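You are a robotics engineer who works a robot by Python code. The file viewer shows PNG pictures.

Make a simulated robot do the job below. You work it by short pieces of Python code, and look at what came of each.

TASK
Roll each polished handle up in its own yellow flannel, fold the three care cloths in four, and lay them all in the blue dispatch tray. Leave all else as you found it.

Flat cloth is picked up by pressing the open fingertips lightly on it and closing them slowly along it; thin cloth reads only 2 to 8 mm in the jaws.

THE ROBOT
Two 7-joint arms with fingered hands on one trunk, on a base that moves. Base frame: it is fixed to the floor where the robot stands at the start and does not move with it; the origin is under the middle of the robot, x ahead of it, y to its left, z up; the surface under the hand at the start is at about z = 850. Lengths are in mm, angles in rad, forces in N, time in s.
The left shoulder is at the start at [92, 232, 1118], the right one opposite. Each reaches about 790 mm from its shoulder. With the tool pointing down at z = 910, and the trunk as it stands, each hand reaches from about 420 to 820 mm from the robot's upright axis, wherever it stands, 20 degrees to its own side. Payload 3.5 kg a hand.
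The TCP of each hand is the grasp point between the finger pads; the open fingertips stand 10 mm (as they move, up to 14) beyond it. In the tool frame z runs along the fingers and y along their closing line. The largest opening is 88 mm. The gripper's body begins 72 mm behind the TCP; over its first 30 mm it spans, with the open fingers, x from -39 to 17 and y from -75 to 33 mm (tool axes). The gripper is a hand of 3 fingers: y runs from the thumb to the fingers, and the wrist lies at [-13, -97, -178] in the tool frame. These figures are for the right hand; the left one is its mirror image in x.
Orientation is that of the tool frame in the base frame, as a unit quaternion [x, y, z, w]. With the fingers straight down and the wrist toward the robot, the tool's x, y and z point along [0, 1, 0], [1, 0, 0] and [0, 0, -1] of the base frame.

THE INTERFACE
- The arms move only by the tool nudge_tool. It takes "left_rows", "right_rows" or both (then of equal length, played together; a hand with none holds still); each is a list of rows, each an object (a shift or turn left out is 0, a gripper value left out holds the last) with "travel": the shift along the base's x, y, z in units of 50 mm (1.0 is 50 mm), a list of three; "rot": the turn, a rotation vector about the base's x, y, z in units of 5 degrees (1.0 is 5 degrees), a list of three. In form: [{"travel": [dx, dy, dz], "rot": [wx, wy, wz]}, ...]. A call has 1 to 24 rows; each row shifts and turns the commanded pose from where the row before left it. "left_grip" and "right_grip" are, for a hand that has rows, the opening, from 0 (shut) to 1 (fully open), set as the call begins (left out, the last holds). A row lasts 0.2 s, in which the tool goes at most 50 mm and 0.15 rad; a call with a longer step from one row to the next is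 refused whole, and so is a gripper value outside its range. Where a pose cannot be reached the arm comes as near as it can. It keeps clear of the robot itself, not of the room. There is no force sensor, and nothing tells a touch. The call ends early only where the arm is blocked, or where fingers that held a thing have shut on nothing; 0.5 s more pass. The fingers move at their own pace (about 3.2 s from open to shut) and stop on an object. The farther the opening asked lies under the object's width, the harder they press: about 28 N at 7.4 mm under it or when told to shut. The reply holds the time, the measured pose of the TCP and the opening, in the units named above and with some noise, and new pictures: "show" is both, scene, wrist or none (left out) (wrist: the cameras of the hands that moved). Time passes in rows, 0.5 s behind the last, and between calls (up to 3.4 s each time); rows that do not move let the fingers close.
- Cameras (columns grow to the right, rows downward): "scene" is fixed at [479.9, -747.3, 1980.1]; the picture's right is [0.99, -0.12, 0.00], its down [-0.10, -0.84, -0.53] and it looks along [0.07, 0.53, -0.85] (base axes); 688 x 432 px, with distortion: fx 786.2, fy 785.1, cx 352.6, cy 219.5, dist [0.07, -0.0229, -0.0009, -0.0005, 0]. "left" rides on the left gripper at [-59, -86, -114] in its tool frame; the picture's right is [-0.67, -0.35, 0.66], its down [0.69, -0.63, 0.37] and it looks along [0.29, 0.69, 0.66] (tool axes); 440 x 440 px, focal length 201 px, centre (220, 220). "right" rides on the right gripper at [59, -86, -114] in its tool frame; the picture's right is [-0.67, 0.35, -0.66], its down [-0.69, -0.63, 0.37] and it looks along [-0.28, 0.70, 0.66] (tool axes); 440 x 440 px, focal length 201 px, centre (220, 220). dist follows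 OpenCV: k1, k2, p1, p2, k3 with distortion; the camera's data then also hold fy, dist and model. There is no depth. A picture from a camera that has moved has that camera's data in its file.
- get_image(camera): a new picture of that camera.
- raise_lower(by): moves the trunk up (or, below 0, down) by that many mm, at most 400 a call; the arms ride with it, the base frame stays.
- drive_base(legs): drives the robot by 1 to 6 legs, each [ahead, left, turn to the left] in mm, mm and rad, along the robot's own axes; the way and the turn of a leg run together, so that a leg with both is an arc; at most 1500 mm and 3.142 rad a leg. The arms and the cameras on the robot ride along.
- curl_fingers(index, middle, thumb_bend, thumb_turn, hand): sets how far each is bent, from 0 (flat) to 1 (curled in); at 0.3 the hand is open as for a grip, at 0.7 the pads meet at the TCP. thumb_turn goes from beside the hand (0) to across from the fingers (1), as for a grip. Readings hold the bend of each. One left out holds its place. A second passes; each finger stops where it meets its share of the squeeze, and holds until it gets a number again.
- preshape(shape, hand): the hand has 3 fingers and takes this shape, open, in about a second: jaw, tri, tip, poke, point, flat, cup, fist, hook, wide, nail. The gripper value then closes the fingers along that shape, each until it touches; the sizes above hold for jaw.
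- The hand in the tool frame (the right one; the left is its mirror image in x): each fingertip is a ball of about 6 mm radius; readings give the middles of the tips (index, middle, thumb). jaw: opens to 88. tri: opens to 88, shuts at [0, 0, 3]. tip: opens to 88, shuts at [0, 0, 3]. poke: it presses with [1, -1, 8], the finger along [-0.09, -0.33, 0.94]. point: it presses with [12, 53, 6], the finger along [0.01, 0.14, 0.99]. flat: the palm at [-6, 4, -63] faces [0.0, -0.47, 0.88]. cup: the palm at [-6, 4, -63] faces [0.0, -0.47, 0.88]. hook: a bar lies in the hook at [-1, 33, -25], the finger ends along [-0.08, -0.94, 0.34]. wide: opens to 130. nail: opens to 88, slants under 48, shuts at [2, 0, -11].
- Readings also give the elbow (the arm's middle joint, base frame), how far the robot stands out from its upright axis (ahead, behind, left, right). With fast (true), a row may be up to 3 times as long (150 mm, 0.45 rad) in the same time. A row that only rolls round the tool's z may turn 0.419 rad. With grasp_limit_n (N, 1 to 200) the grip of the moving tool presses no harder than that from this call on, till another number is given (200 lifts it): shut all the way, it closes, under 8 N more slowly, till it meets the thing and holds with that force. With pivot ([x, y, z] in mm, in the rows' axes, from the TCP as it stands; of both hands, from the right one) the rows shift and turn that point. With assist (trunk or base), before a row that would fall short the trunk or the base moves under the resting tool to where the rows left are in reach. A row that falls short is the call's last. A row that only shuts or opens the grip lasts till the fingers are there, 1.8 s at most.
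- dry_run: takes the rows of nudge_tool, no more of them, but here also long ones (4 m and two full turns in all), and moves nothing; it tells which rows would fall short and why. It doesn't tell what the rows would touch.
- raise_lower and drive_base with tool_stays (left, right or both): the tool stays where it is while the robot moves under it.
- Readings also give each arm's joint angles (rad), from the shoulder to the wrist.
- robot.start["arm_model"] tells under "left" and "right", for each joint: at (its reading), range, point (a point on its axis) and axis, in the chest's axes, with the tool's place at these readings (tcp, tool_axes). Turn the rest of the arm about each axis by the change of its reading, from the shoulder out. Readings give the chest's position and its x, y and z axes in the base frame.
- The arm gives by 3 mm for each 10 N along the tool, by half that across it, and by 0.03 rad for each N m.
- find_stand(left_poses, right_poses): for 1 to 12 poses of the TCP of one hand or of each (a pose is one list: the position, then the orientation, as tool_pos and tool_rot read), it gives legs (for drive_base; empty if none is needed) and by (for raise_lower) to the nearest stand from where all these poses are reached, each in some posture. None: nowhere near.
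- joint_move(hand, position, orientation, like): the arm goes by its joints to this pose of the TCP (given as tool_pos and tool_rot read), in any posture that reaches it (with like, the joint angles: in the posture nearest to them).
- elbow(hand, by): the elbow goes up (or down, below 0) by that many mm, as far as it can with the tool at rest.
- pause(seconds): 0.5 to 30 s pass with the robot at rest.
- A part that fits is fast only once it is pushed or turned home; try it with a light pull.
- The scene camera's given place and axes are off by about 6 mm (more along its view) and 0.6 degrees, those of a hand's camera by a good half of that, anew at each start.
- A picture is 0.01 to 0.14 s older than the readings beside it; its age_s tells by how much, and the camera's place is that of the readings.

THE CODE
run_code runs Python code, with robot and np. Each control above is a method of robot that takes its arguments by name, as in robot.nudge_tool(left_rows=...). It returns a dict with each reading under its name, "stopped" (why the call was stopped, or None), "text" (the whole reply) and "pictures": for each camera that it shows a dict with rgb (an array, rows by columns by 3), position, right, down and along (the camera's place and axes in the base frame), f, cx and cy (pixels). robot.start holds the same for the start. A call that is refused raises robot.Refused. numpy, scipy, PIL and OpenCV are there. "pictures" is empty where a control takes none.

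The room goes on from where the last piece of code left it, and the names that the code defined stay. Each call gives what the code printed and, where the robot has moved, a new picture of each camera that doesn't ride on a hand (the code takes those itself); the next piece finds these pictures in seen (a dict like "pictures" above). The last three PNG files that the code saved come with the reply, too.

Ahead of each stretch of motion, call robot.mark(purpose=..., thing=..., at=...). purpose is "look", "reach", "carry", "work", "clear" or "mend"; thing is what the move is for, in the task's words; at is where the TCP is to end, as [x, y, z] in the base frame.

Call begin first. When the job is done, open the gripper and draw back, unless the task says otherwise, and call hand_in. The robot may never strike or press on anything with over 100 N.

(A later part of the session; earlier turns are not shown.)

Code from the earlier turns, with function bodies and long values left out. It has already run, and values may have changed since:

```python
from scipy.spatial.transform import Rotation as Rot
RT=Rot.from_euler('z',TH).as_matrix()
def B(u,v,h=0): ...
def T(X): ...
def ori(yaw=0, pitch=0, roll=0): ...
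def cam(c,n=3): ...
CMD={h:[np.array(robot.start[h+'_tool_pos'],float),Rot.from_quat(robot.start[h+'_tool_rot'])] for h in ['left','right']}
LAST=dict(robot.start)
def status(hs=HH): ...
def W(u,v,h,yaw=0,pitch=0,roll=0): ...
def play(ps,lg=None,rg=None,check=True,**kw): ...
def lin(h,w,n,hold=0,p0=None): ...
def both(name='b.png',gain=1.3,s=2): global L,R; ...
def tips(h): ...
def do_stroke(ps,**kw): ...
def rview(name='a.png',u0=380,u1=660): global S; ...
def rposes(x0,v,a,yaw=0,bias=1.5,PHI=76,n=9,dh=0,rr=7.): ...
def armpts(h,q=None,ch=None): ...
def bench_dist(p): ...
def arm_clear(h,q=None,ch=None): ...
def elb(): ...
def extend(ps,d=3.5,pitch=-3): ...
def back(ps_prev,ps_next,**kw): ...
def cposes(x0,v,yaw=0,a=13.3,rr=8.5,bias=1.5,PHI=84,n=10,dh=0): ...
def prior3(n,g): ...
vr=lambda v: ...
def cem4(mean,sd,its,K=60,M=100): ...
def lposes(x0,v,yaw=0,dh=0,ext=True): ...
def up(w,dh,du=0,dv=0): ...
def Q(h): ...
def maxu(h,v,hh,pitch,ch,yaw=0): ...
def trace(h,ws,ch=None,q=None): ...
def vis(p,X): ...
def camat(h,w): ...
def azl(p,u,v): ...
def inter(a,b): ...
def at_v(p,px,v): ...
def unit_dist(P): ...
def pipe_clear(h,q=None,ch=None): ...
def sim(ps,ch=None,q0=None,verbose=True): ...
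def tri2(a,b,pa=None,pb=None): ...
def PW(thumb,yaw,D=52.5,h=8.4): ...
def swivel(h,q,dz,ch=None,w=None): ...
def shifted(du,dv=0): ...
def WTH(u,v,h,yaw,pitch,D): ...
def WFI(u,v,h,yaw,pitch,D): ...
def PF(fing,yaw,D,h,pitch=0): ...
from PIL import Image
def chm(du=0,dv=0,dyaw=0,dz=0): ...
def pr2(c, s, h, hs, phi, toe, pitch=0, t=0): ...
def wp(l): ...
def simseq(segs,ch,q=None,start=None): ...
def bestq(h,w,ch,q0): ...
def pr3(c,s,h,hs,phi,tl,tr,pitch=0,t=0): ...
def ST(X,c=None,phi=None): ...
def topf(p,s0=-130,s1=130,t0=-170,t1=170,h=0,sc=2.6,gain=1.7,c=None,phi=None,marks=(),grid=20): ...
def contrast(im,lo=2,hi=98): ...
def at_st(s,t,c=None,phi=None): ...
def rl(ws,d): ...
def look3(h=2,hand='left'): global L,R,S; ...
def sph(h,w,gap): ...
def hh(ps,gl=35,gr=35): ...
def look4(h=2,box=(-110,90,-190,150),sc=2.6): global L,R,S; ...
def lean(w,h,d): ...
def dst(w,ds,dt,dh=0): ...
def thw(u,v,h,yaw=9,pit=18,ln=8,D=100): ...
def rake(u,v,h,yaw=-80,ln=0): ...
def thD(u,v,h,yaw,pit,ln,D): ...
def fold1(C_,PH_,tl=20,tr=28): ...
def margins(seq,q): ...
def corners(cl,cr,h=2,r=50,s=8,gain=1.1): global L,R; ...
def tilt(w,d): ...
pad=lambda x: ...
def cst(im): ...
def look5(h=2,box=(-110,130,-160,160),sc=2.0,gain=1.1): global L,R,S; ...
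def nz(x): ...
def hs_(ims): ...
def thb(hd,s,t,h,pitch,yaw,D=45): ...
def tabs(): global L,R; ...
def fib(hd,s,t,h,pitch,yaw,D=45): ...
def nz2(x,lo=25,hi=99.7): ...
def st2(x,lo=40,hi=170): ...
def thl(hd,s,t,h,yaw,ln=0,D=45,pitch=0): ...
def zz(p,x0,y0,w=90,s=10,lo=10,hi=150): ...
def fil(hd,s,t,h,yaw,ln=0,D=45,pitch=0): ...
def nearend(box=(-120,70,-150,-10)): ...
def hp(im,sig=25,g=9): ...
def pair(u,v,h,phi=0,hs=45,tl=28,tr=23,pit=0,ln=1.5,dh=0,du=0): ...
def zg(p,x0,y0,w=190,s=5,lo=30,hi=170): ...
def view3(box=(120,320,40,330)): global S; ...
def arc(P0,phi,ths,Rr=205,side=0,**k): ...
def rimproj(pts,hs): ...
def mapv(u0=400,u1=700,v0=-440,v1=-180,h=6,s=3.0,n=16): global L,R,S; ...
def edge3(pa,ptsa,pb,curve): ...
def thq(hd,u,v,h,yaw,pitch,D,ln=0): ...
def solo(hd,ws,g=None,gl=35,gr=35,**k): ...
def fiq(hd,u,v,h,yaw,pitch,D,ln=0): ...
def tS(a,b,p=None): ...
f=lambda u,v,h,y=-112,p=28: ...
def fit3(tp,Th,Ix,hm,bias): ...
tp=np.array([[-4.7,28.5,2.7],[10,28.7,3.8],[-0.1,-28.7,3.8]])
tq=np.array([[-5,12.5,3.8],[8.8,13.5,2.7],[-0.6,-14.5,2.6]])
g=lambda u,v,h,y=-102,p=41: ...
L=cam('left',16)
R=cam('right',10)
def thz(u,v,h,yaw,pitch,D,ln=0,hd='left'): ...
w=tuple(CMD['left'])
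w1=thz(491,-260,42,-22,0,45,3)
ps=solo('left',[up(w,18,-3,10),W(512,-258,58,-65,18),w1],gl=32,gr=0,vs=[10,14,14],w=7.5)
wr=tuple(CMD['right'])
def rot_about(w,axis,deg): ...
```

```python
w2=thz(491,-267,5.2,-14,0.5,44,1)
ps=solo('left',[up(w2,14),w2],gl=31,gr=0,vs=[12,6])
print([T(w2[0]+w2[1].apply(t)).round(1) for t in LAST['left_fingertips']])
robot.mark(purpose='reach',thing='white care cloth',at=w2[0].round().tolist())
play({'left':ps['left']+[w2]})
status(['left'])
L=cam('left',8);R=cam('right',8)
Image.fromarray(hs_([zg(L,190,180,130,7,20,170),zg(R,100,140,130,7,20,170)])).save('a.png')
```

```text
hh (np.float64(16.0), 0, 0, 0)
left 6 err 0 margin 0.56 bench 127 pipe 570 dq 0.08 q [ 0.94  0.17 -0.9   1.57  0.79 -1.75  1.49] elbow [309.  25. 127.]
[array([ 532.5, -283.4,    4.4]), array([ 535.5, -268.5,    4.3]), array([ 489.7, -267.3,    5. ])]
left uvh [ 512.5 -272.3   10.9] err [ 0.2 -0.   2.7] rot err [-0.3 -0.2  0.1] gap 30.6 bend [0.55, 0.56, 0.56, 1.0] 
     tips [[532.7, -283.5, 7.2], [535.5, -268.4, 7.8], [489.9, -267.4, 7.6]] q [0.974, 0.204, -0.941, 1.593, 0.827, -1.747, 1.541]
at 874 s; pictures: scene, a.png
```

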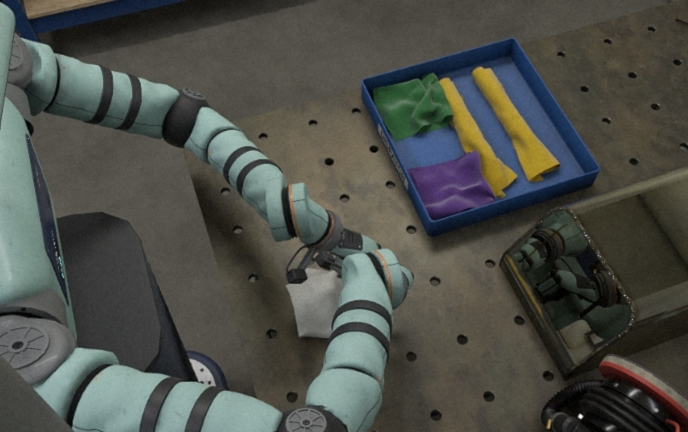

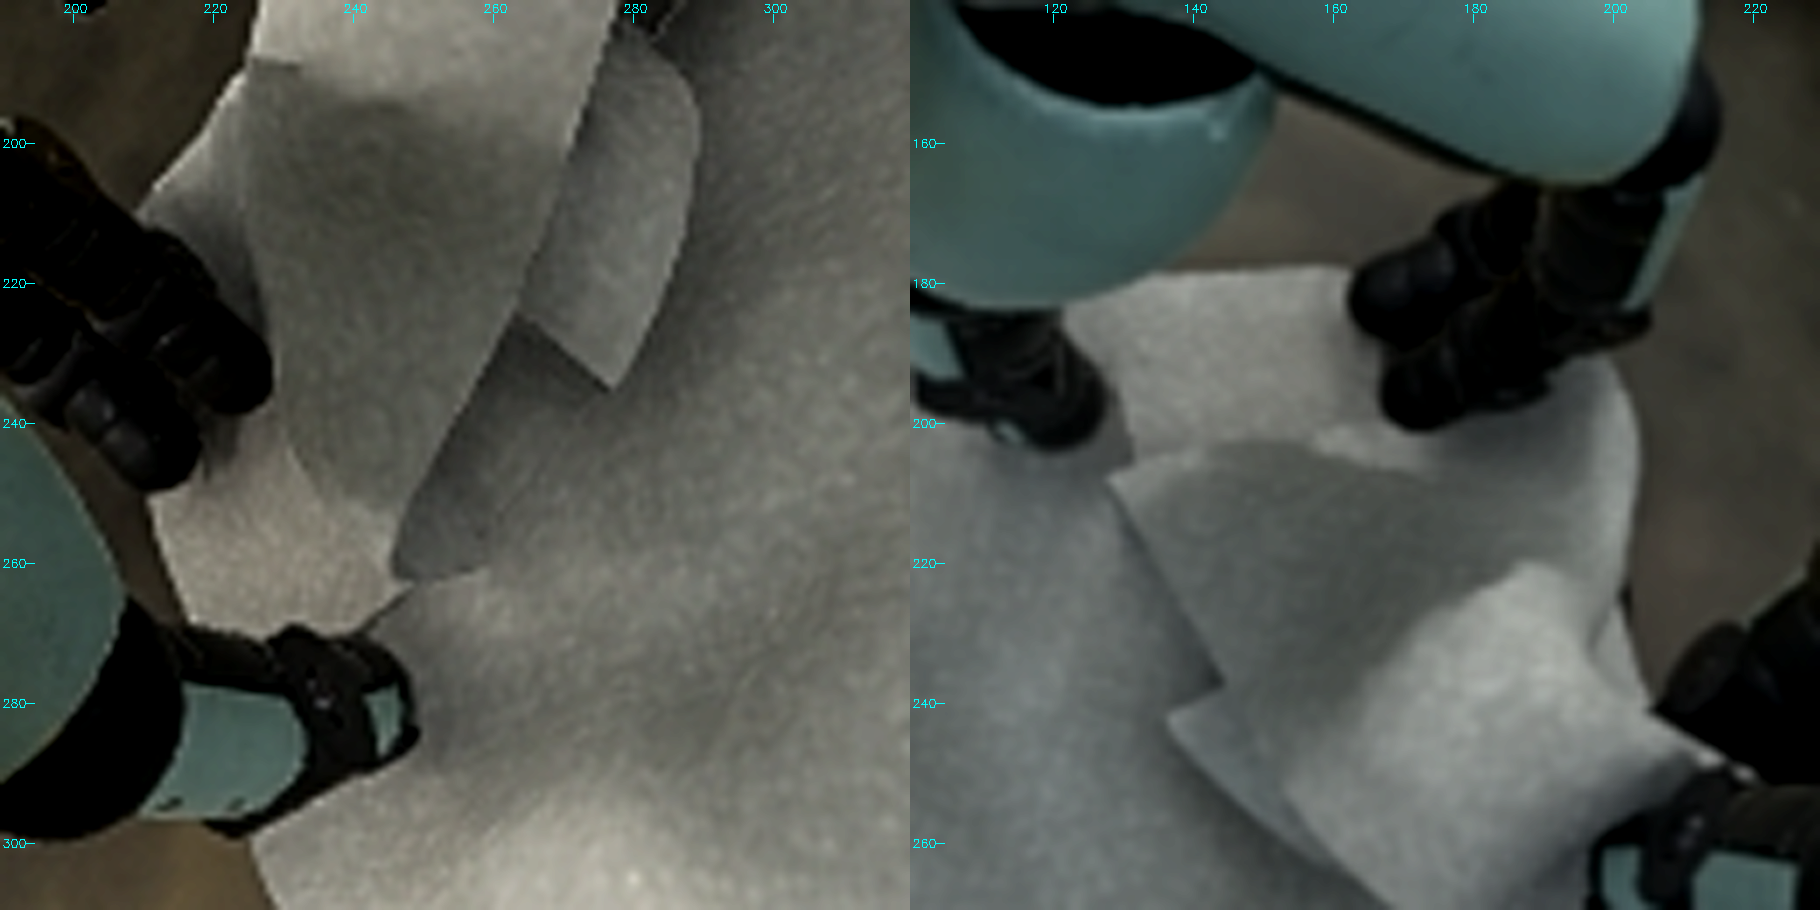

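```python
L=cam('left',16);R=cam('right',16)
print('A',tri2((245.6,260.5),(128,208.5)))
print('Bedge',edge3(L,[(242,268.5),(247,264.5)],R,np.array([(121,184),(126,190),(130,197),(131.5,206)])))
print('Bhem',edge3(L,[(211,251),(214,261),(216,268)],R,np.array([(121,184),(128,179),(140,178),(160,177.5)])))
print('Ahem',edge3(L,[(231,243),(235,250),(240,256)],R,np.array([(128,208.5),(140,204),(152,202),(160,200),(165,199)])))
Image.fromarray(hs_([zz(L,200,225,75,12,10,150),zz(R,105,165,75,12,10,170)])).save('a.png')
```

```text
A (array([ 492.5, -279.9,   15.3]), 0.6)
Bedge [([501.0, -271.0, 1.0], 0.0), ([499.0, -275.0, 2.0], 0.9)]
Bhem [([534.0, -261.0, 6.0], 1.6), ([546.0, -250.0, -17.0], 0.1), ([535.0, -249.0, -14.0], 0.0)]
Ahem [([485.0, -288.0, 45.0], 0.1), ([526.0, -275.0, -10.0], 0.0), ([490.0, -282.0, 26.0], 0.0)]
at 874 s; pictures: a.png
```

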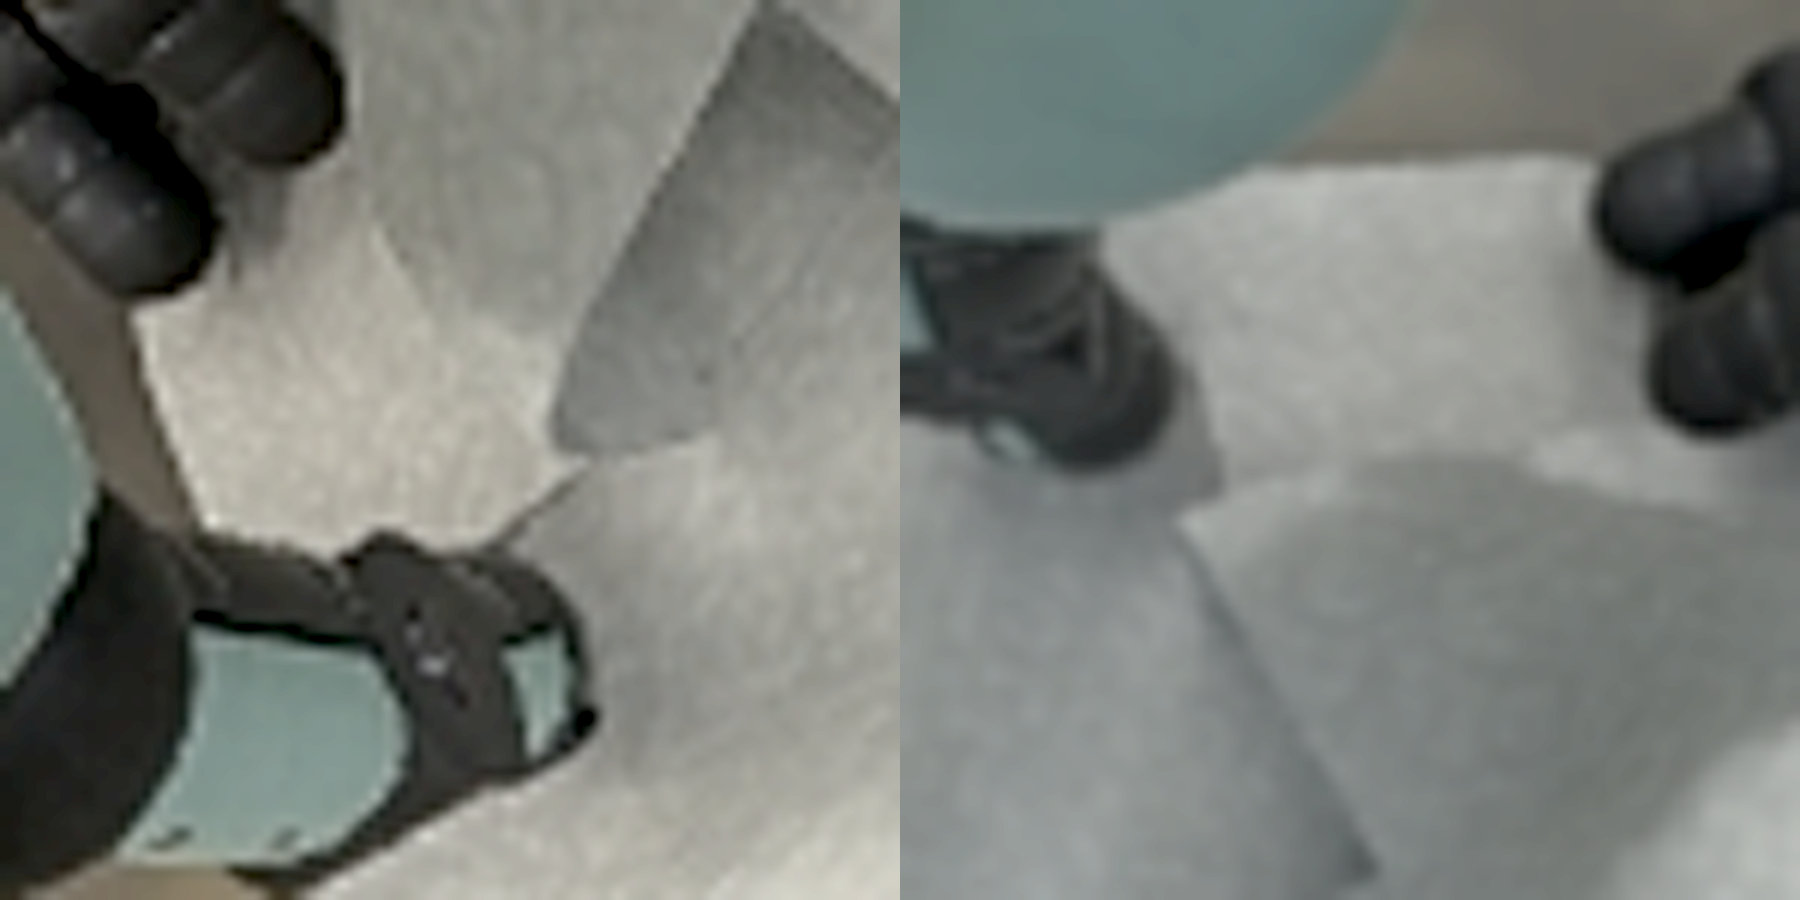

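```python
def fiz(u,v,h,yaw,pitch,D,ln=0,hd='left'):
    r=lean((0,ori(yaw,pitch)),hd,ln)[1]
    return (B(u,v,h)-r.apply([2 if hd=='left' else -2,D/2,3.4]),r)
F0=(534,-276)
a1=fiz(*F0,5.3,-12,-7,48,1);a2=fiz(*F0,5.3,-7,-7,56,1);a3=fiz(*F0,4.8,-7,0,56,1)
ps=[a1,a2,a2,a3,a3]
print(hh({'left':ps,'right':[tuple(CMD['right'])]*5},43,0),[T(a3[0]+a3[1].apply(t)).round(1) for t in tp])
a4=fiz(F0[0]-8,F0[1]+1,5,-7,0,31,1)
print(hh({'left':[a4],'right':[tuple(CMD['right'])]},18,0))
```

```text
(np.float64(6.4), 2, 0, 0) [array([ 533.7, -282.7,    5.6]), array([ 535.7, -268.2,    4.3]), array([ 477.5, -271.2,    4.4])]
(np.float64(15.1), 0, 4, 0)
at 874 s; pictures: none, as the robot has not moved
```

```python
wr=tuple(CMD['right']);r_=up(rot_about(wr,[1,0,0],8),0,0,-3)
pl=[a1,a2,a2,a3,a3];pr=lin('right',r_,2,3)
print(hh({'left':pl,'right':pr},43,0))
play({'left':pl[:1],'right':pr[:1]})
play({'left':pl[1:],'right':pr[1:]},lg=43)
status(['left'])
try: play({'left':lin('left',a4,5,0)},lg=20)
except RuntimeError as e: print(e)
status(['left'])
L=cam('left',10);R=cam('right',10)
Image.fromarray(hs_([zg(L,180,180,130,7,20,170),zg(R,100,130,130,7,20,170)])).save('a.png')
```

```text
(np.float64(12.8), 0, 0, 0)
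left uvh [ 506.1 -274.5   10.5] err [ 0.1 -0.   2.3] rot err [-0.1 -0.   0.2] gap 44.5 bend [0.49, 0.5, 0.51, 1.0] 
     tips [[535.8, -282.9, 8.0], [534.7, -269.3, 7.2], [477.3, -271.4, 7.7]] q [0.963, 0.152, -0.932, 1.58, 0.82, -1.883, 1.702]
left uvh [ 510.  -275.5    9.9] err [-0.4 -0.5  1.5] rot err [0.1 0.2 0.2] gap 9.8 bend [0.7, 0.68, 0.66, 1.0] 
     tips [[518.6, -280.2, 8.0], [519.4, -267.0, 6.5], [501.6, -274.9, 8.9]] q [0.974, 0.148, -0.93, 1.557, 0.82, -1.866, 1.688]
at 879 s; pictures: scene, a.png
```

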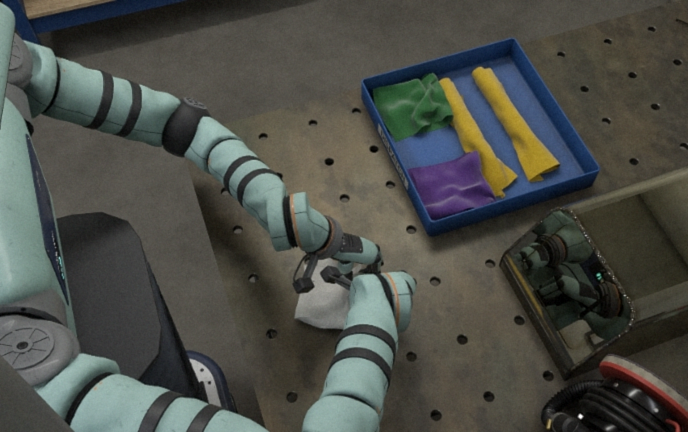

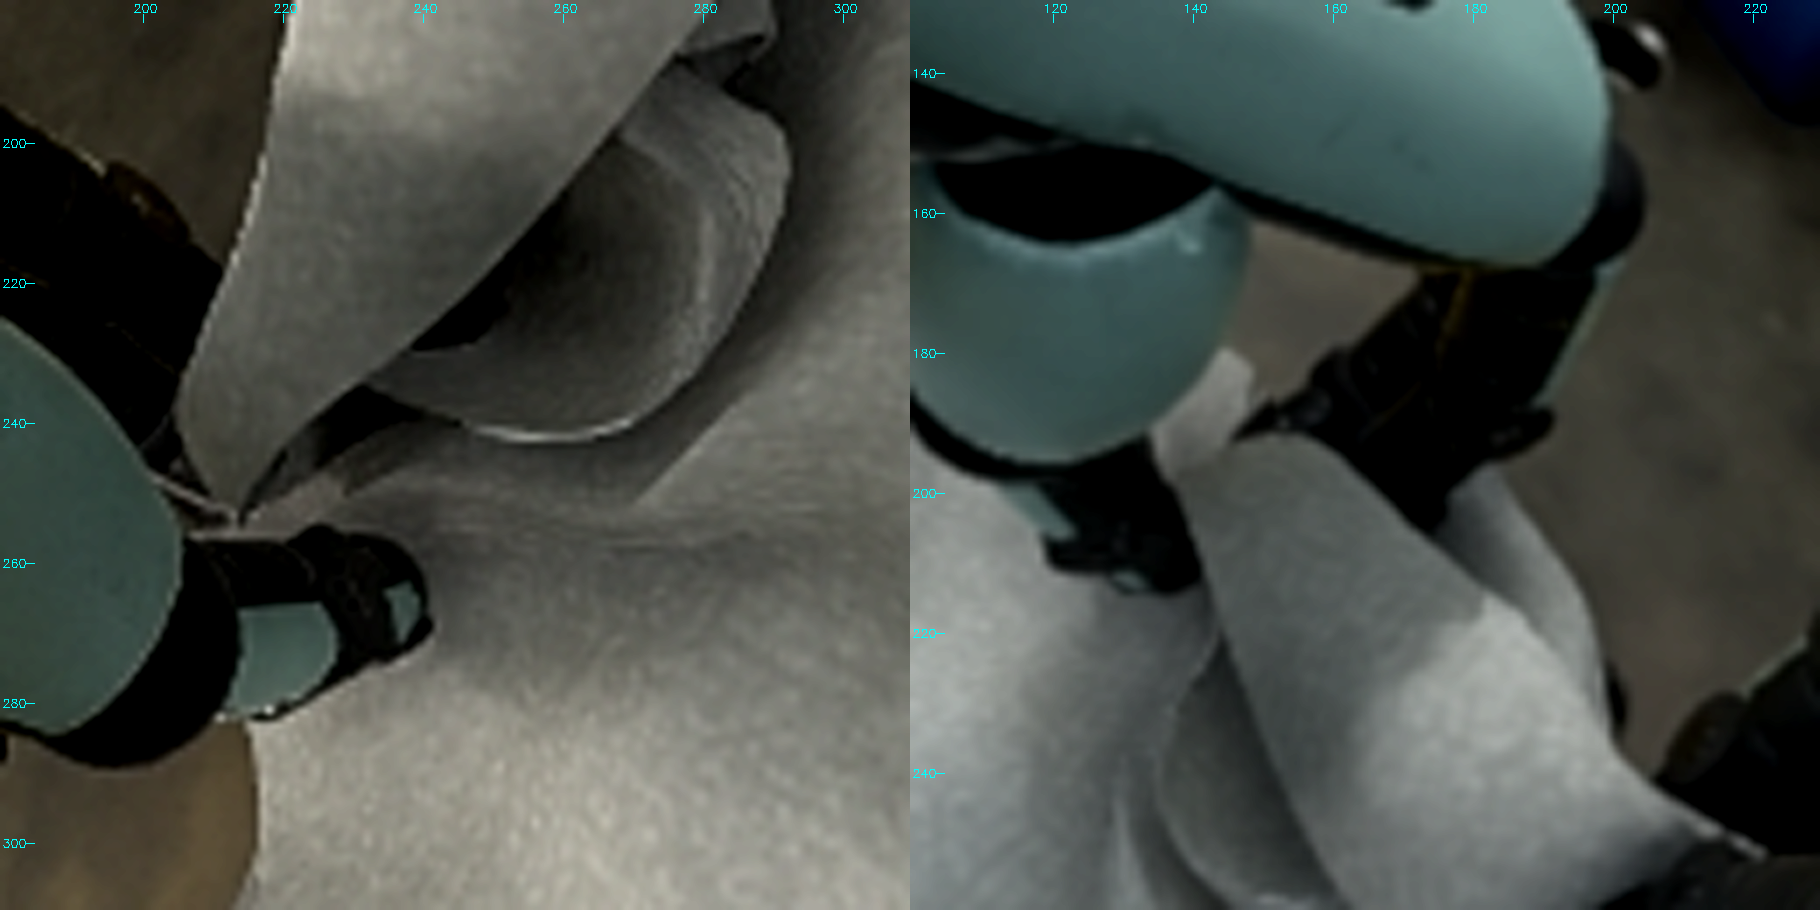

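```python
wr=tuple(CMD['right']);r_=rot_about(wr,[1,0,0],9)
F1=(519,-273.6)
b1=fiz(*F1,5.3,-13,-9,19,1);b2=fiz(*F1,5.3,-17,-19,27,1)
pl=lin('left',b1,2)+lin('left',b2,3,1,p0=b1);pr=lin('right',r_,2,4)
print(hh({'left':pl,'right':pr},15,0));sim({'left':pl,'right':pr})
print([T(b2[0]+b2[1].apply(t)).round(1) for t in tq])
```

```text
(np.float64(22.2), 5, 0, 0)
left 6 err 0 margin 0.53 bench 141 pipe 561 dq 0.10 q [ 1.12  0.13 -0.86  1.3   1.25 -1.89  1.42] elbow [337.  -2. 170.]
right 6 err 0 margin 0.74 bench 212 pipe 153 dq 0.13 q [ 1.36  1.14 -1.53  1.76  1.74 -0.61  0.71] elbow [ 300. -647.  324.]
[array([ 516. , -280. ,    5.4]), array([ 521.2, -267.1,    5.8]), array([ 493.2, -268.4,   15.2])]
at 879 s; pictures: none, as the robot has not moved
```

```python
play({'left':pl[:2],'right':pr[:2]})
try: play({'left':pl[2:]},lg=14.5)
except RuntimeError as e: print(e)
status(['left'])
L=cam('left',10);R=cam('right',10)
Image.fromarray(hs_([zz(L,180,180,130,7,10,170),zz(R,90,110,130,7,10,170)])).save('a.png');both('b.png',gain=1.2)
```

```text
left uvh [ 507.  -272.5   14.2] err [-0.3 -0.5  1.3] rot err [ 0.2  0.  -0.1] gap 15.6 bend [0.65, 0.64, 0.63, 1.0] 
     tips [[515.5, -280.9, 7.2], [520.3, -266.8, 6.9], [493.1, -268.3, 16.3]] q [1.089, 0.106, -0.81, 1.325, 1.225, -1.951, 1.421]
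at 881 s; pictures: scene, a.png, b.png
```

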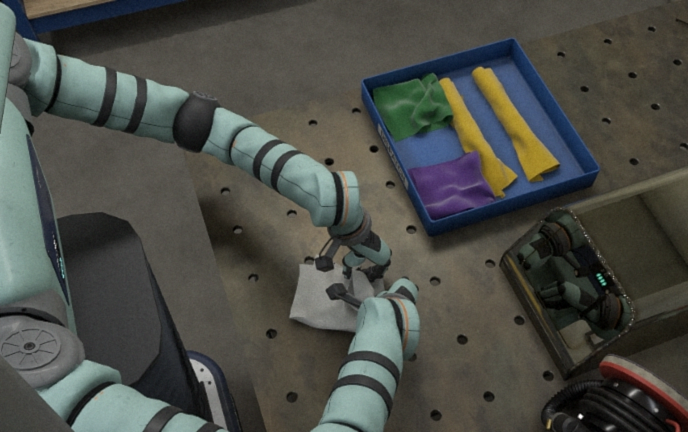

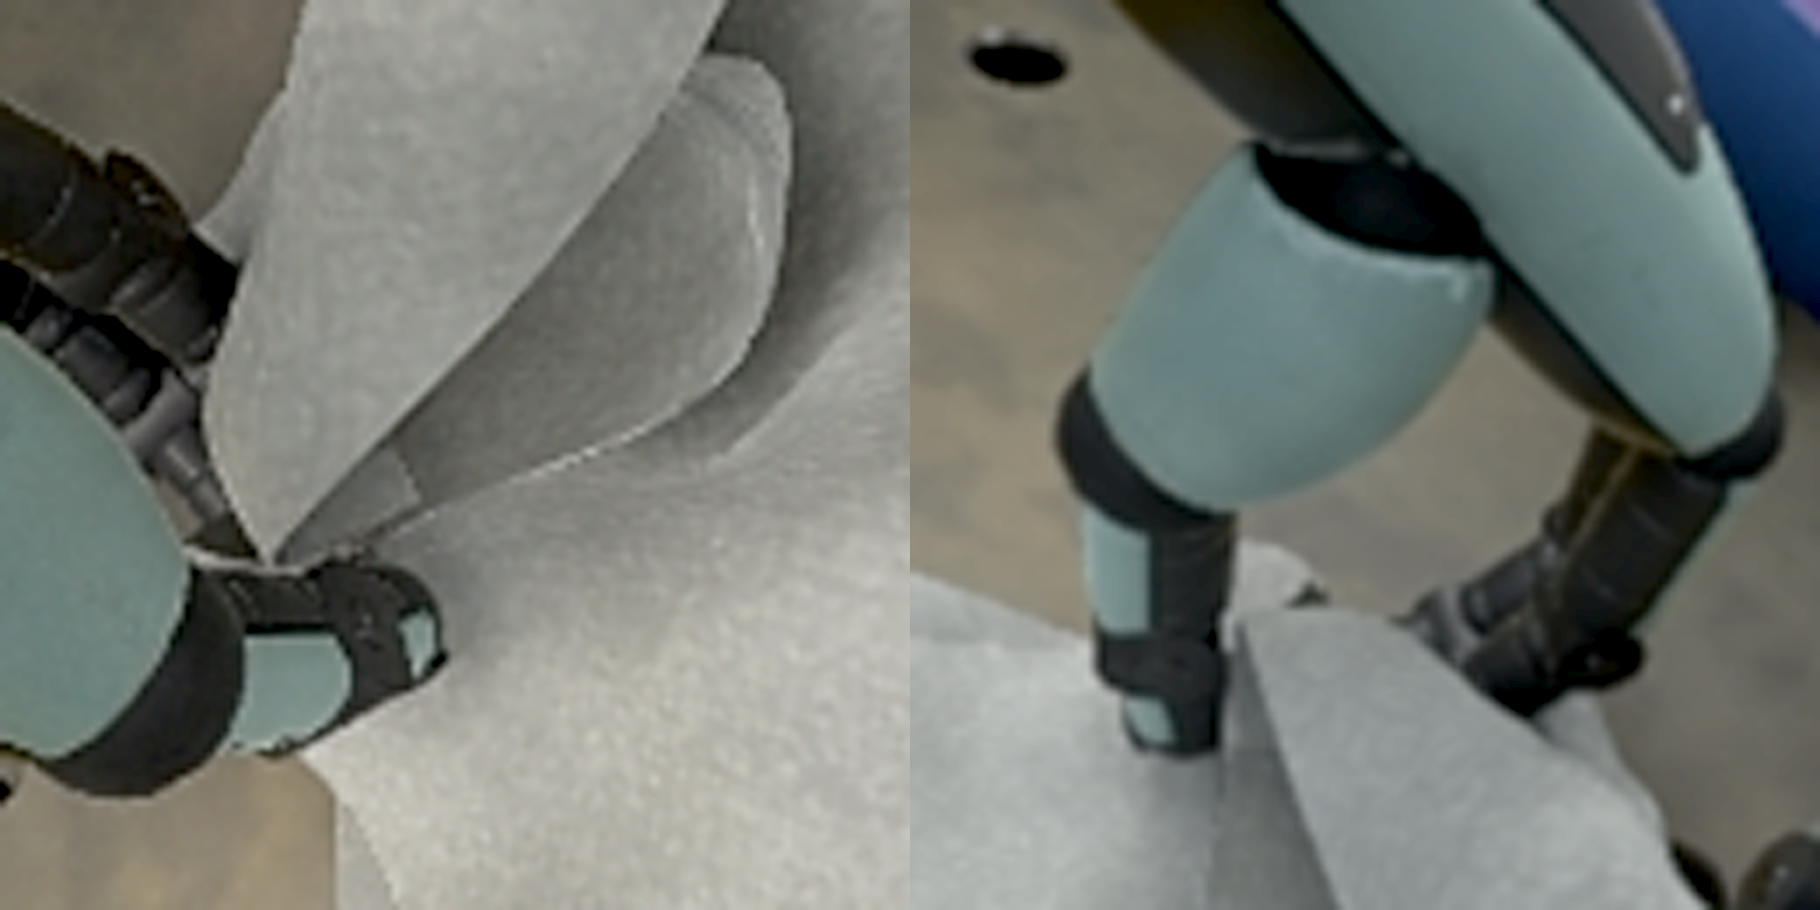

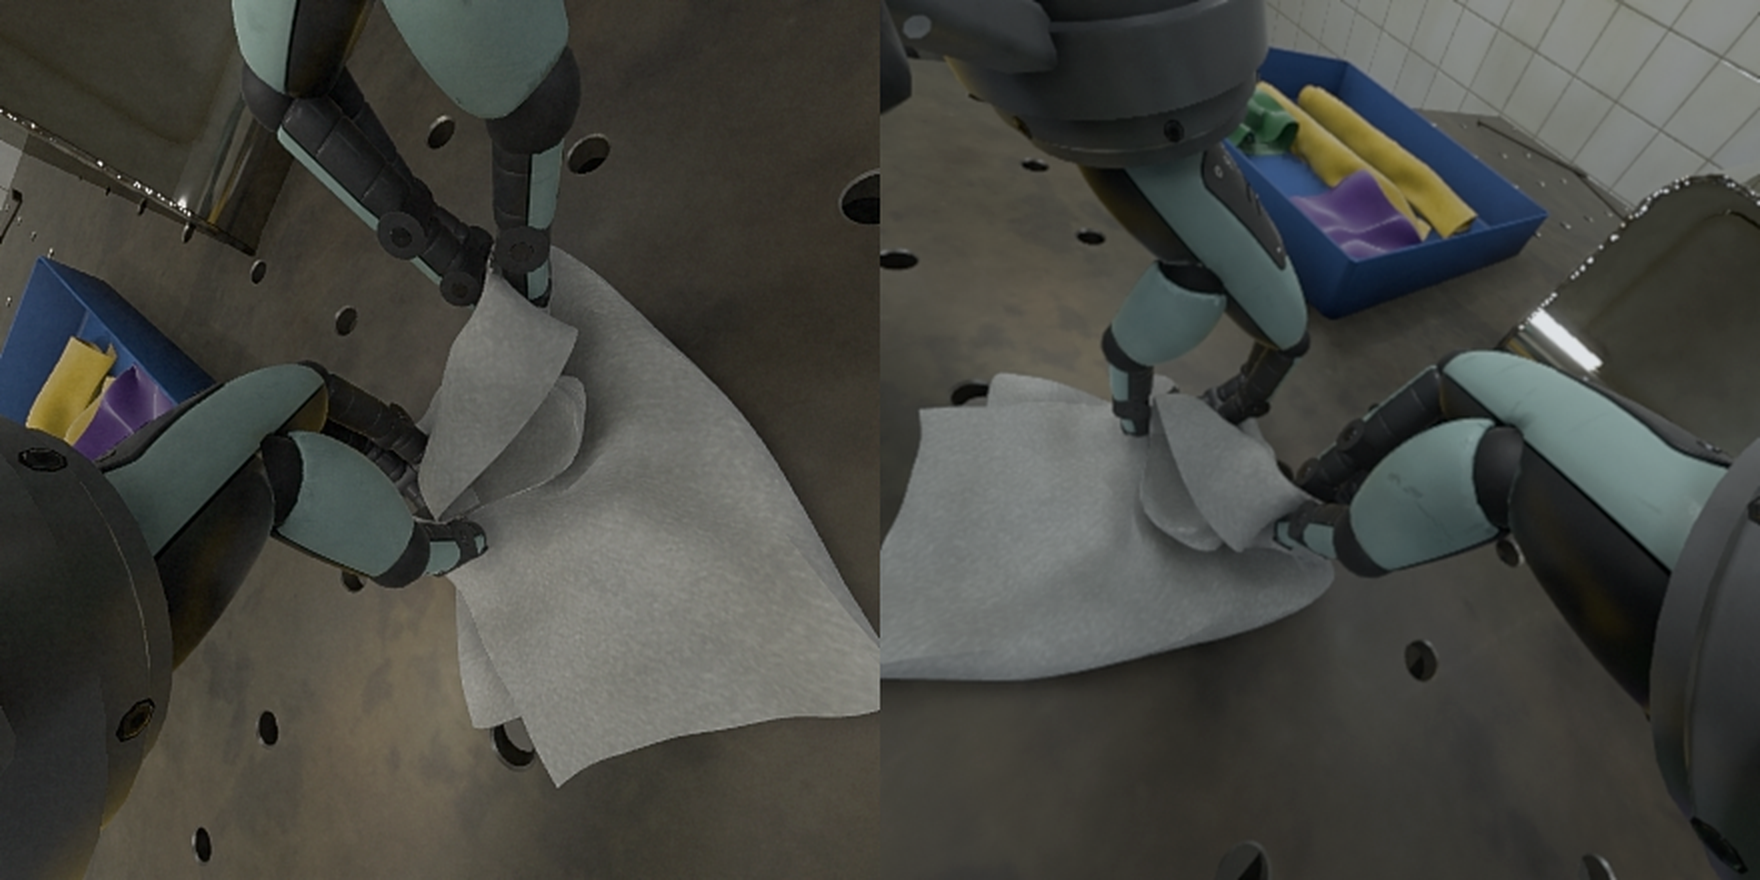

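```python
print('A',tri2((218.5,260),(138,199)))
w=tuple(CMD['left'])
play({'left':lin('left',up(w,10,-1,0),3,1)})
status(['left'])
L=cam('left',10);R=cam('right',10)
Image.fromarray(hs_([zz(L,180,180,130,7,10,170),zz(R,90,110,130,7,10,170)])).save('a.png');both('b.png',gain=1.2)
```

```text
A (array([ 501.7, -272.7,   36.6]), 0.8)
left uvh [ 506.6 -272.2   22.7] err [ 0.3 -0.1 -0.2] rot err [ 0.2  0.  -0.1] gap 15.8 bend [0.64, 0.64, 0.63, 1.0] 
     tips [[516.2, -280.7, 15.5], [519.8, -266.5, 15.4], [492.7, -268.0, 24.8]] q [1.098, 0.11, -0.799, 1.344, 1.248, -1.986, 1.443]
at 882 s; pictures: scene, a.png, b.png
```

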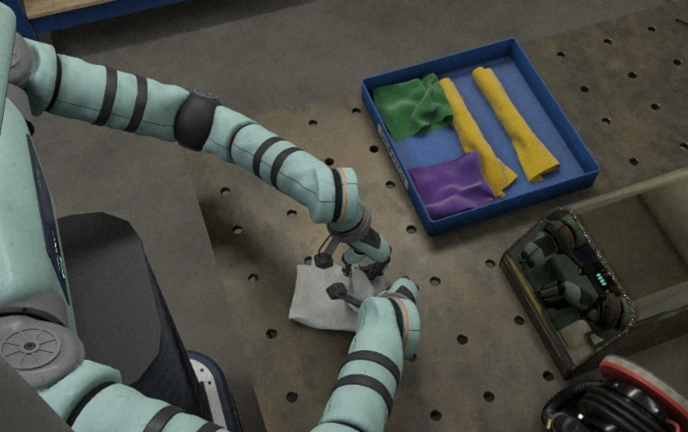

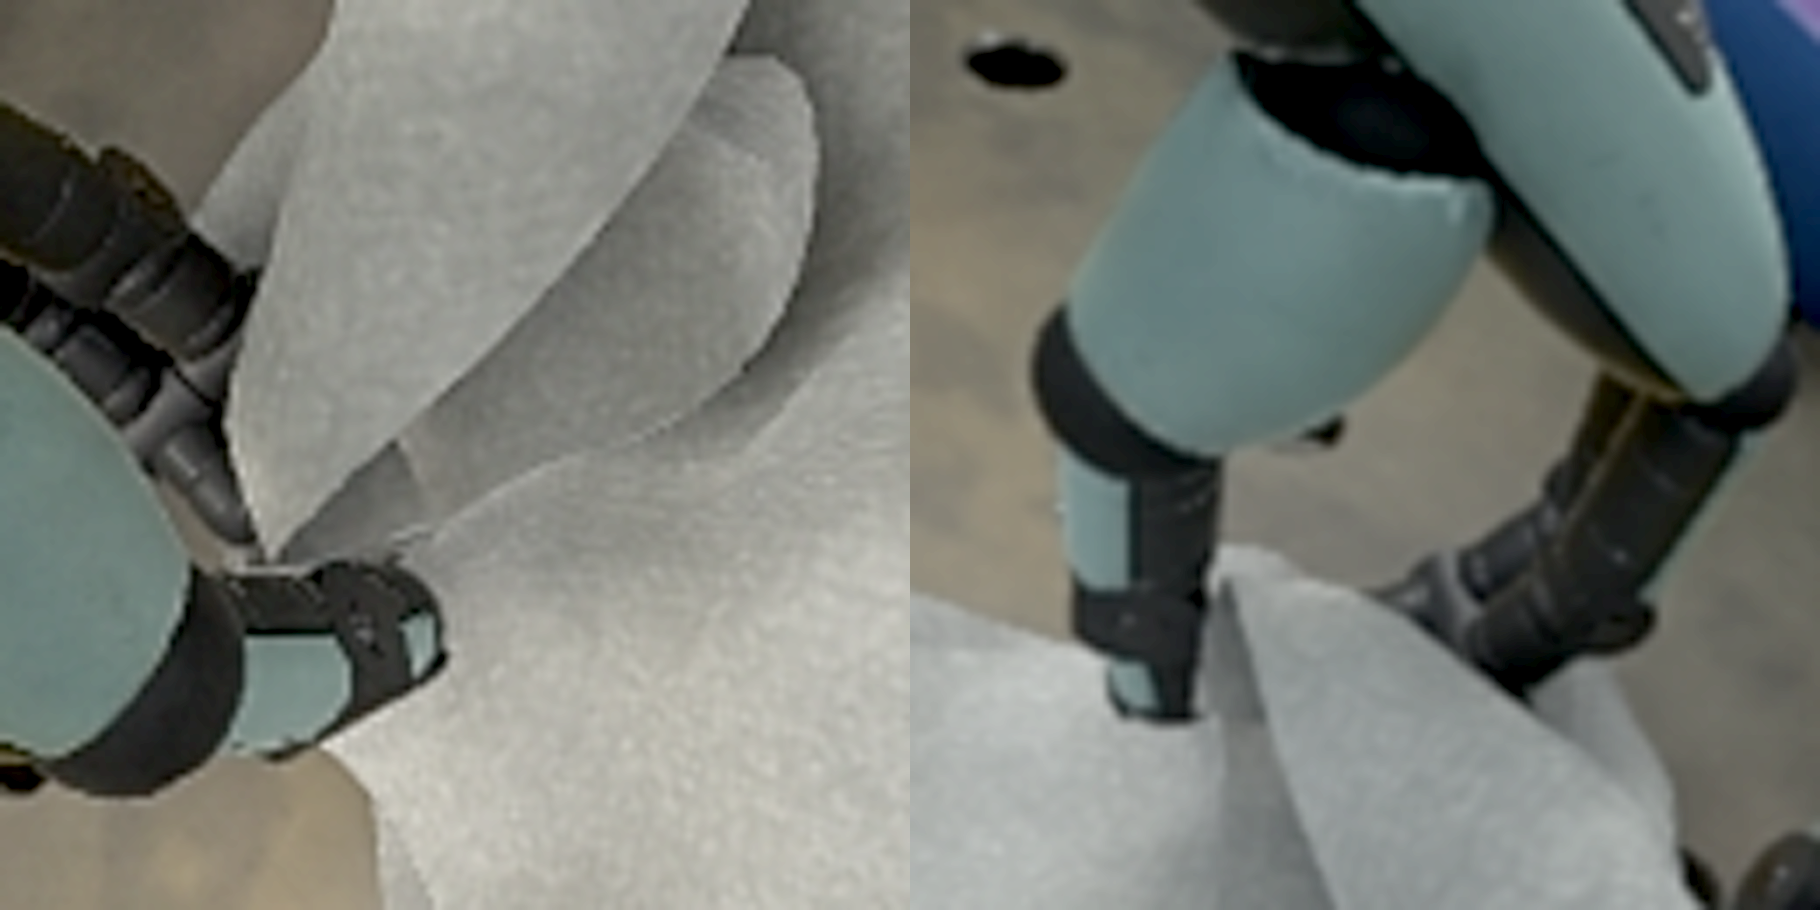

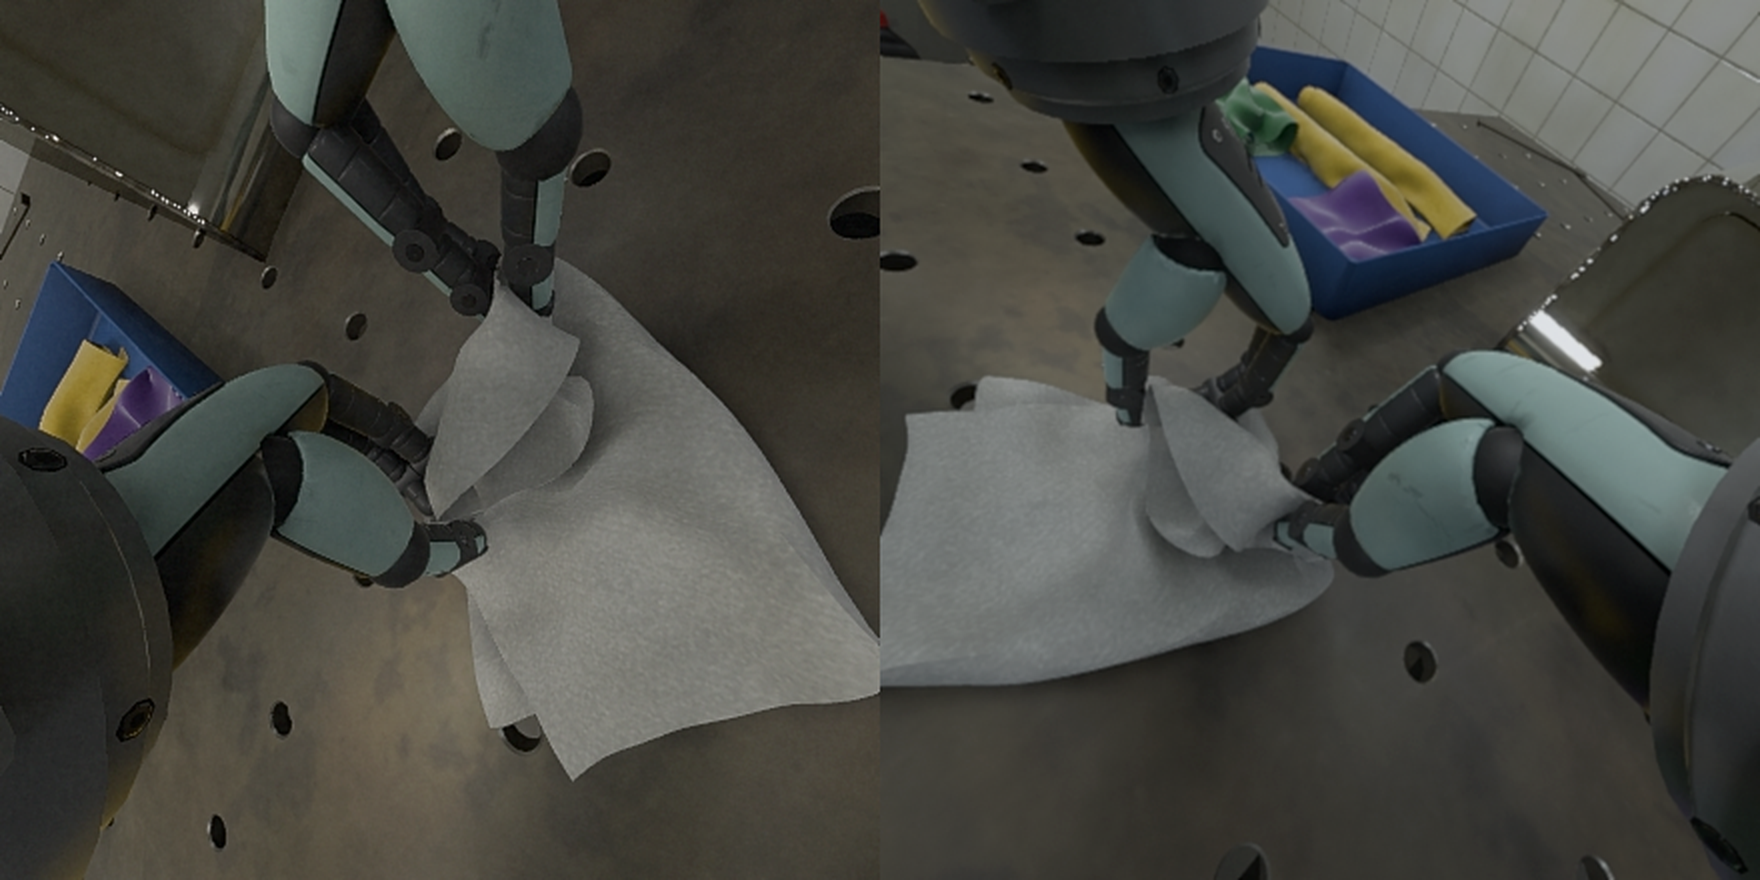

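```python
w=tuple(CMD['left'])
play({'left':lin('left',up(w,8,-2,0),2,1)})
status(['left'])
L=cam('left',10);R=cam('right',10)
Image.fromarray(hs_([zz(L,180,200,110,8,10,170),zz(R,90,140,110,8,10,170)])).save('a.png');both('b.png',gain=1.2)
```

```text
left uvh [ 504.6 -271.8   31. ] err [0.3 0.3 0.1] rot err [ 0.2  0.  -0.1] gap 15.8 bend [0.64, 0.64, 0.63, 1.0] 
     tips [[514.2, -280.3, 23.8], [517.9, -266.0, 23.7], [490.7, -267.5, 33.1]] q [1.103, 0.113, -0.792, 1.365, 1.272, -2.019, 1.468]
at 883 s; pictures: scene, a.png, b.png
```

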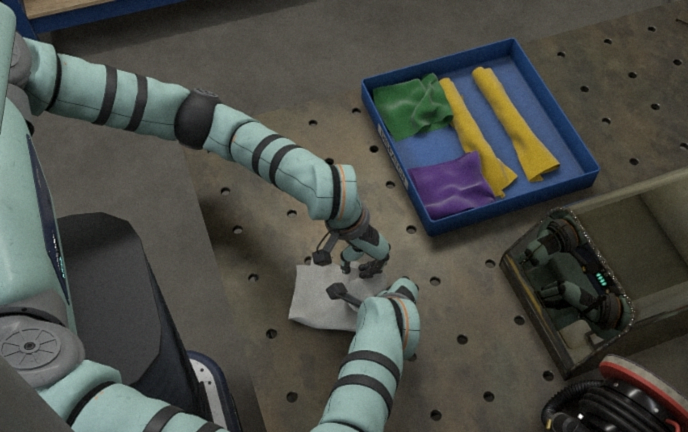

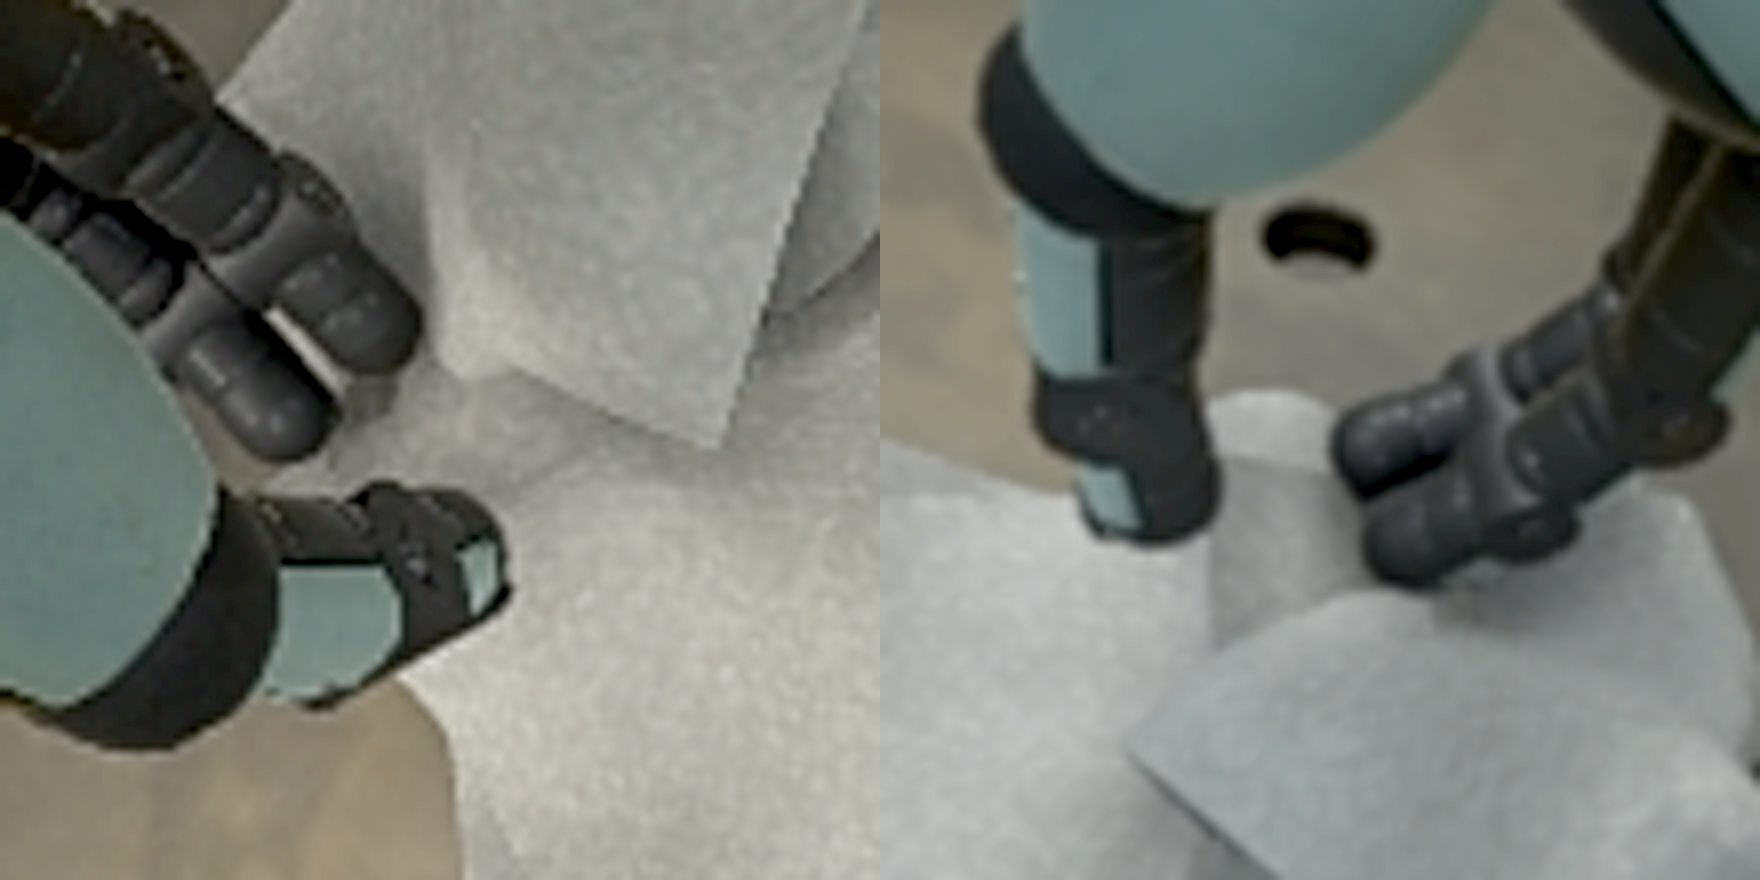

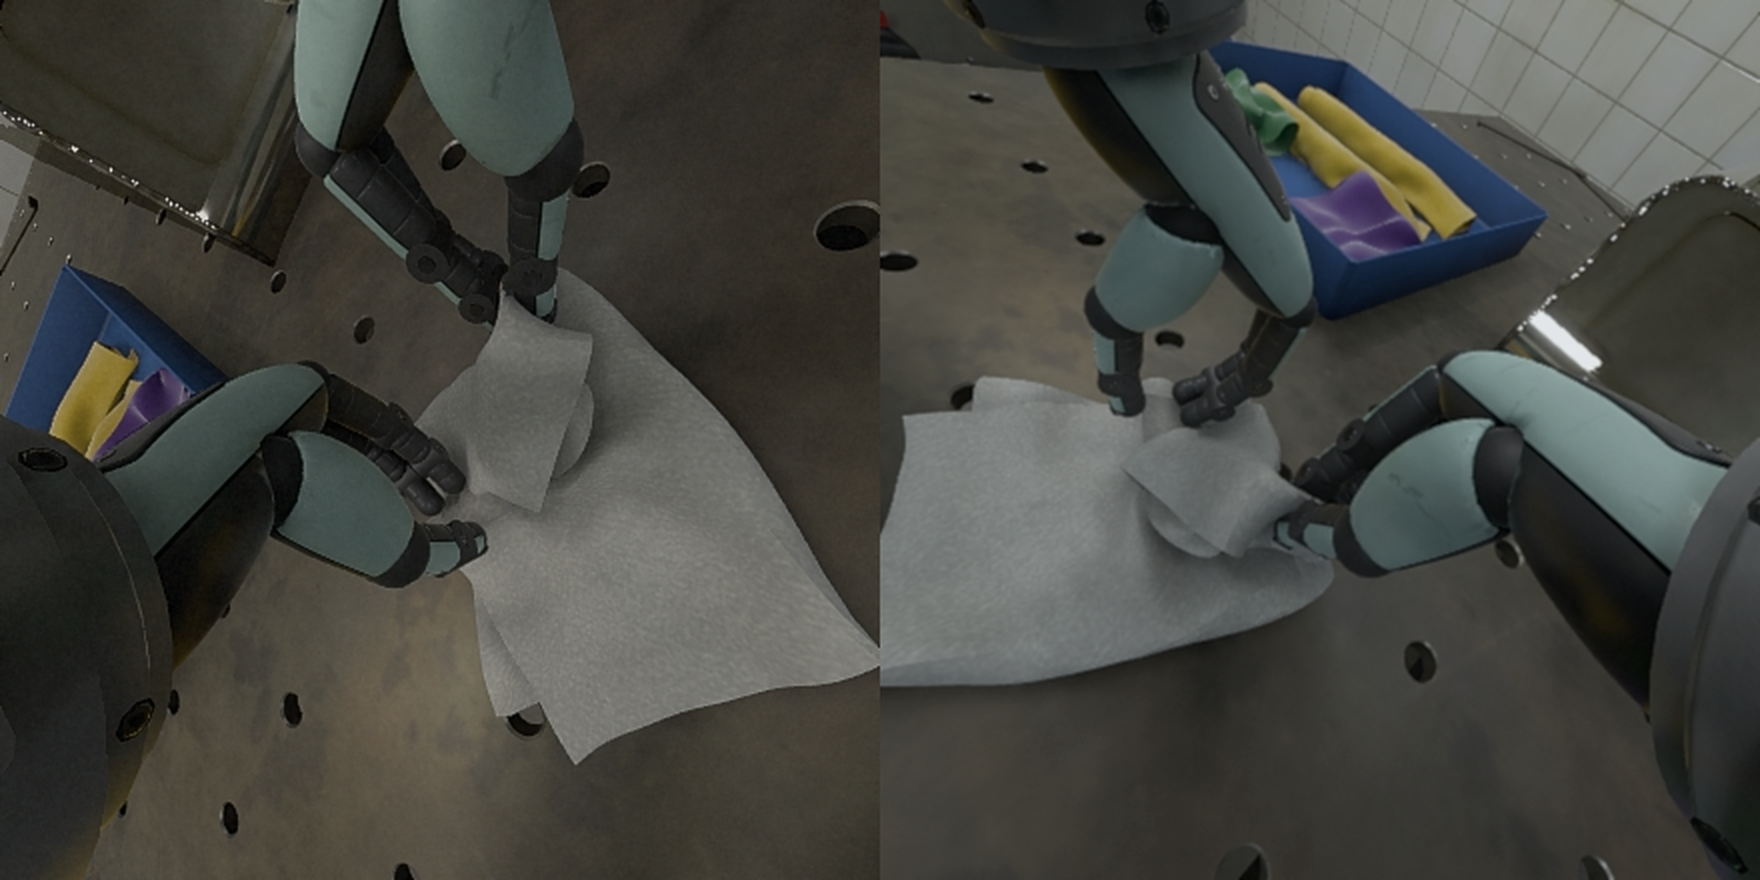

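```python
mapv(380,640,-420,-160,h=8,s=3.2,n=16)
Image.fromarray(hs_([zg(L,200,150,130,7,50,170),zg(R,100,165,130,7,50,190)])).save('a.png')
print('A',tri2((270,255.5),(120.5,233.5)))
```

```text
A (array([ 478.8, -289.5,   26.8]), 0.6)
at 883 s; pictures: c.png, b.png, a.png
```

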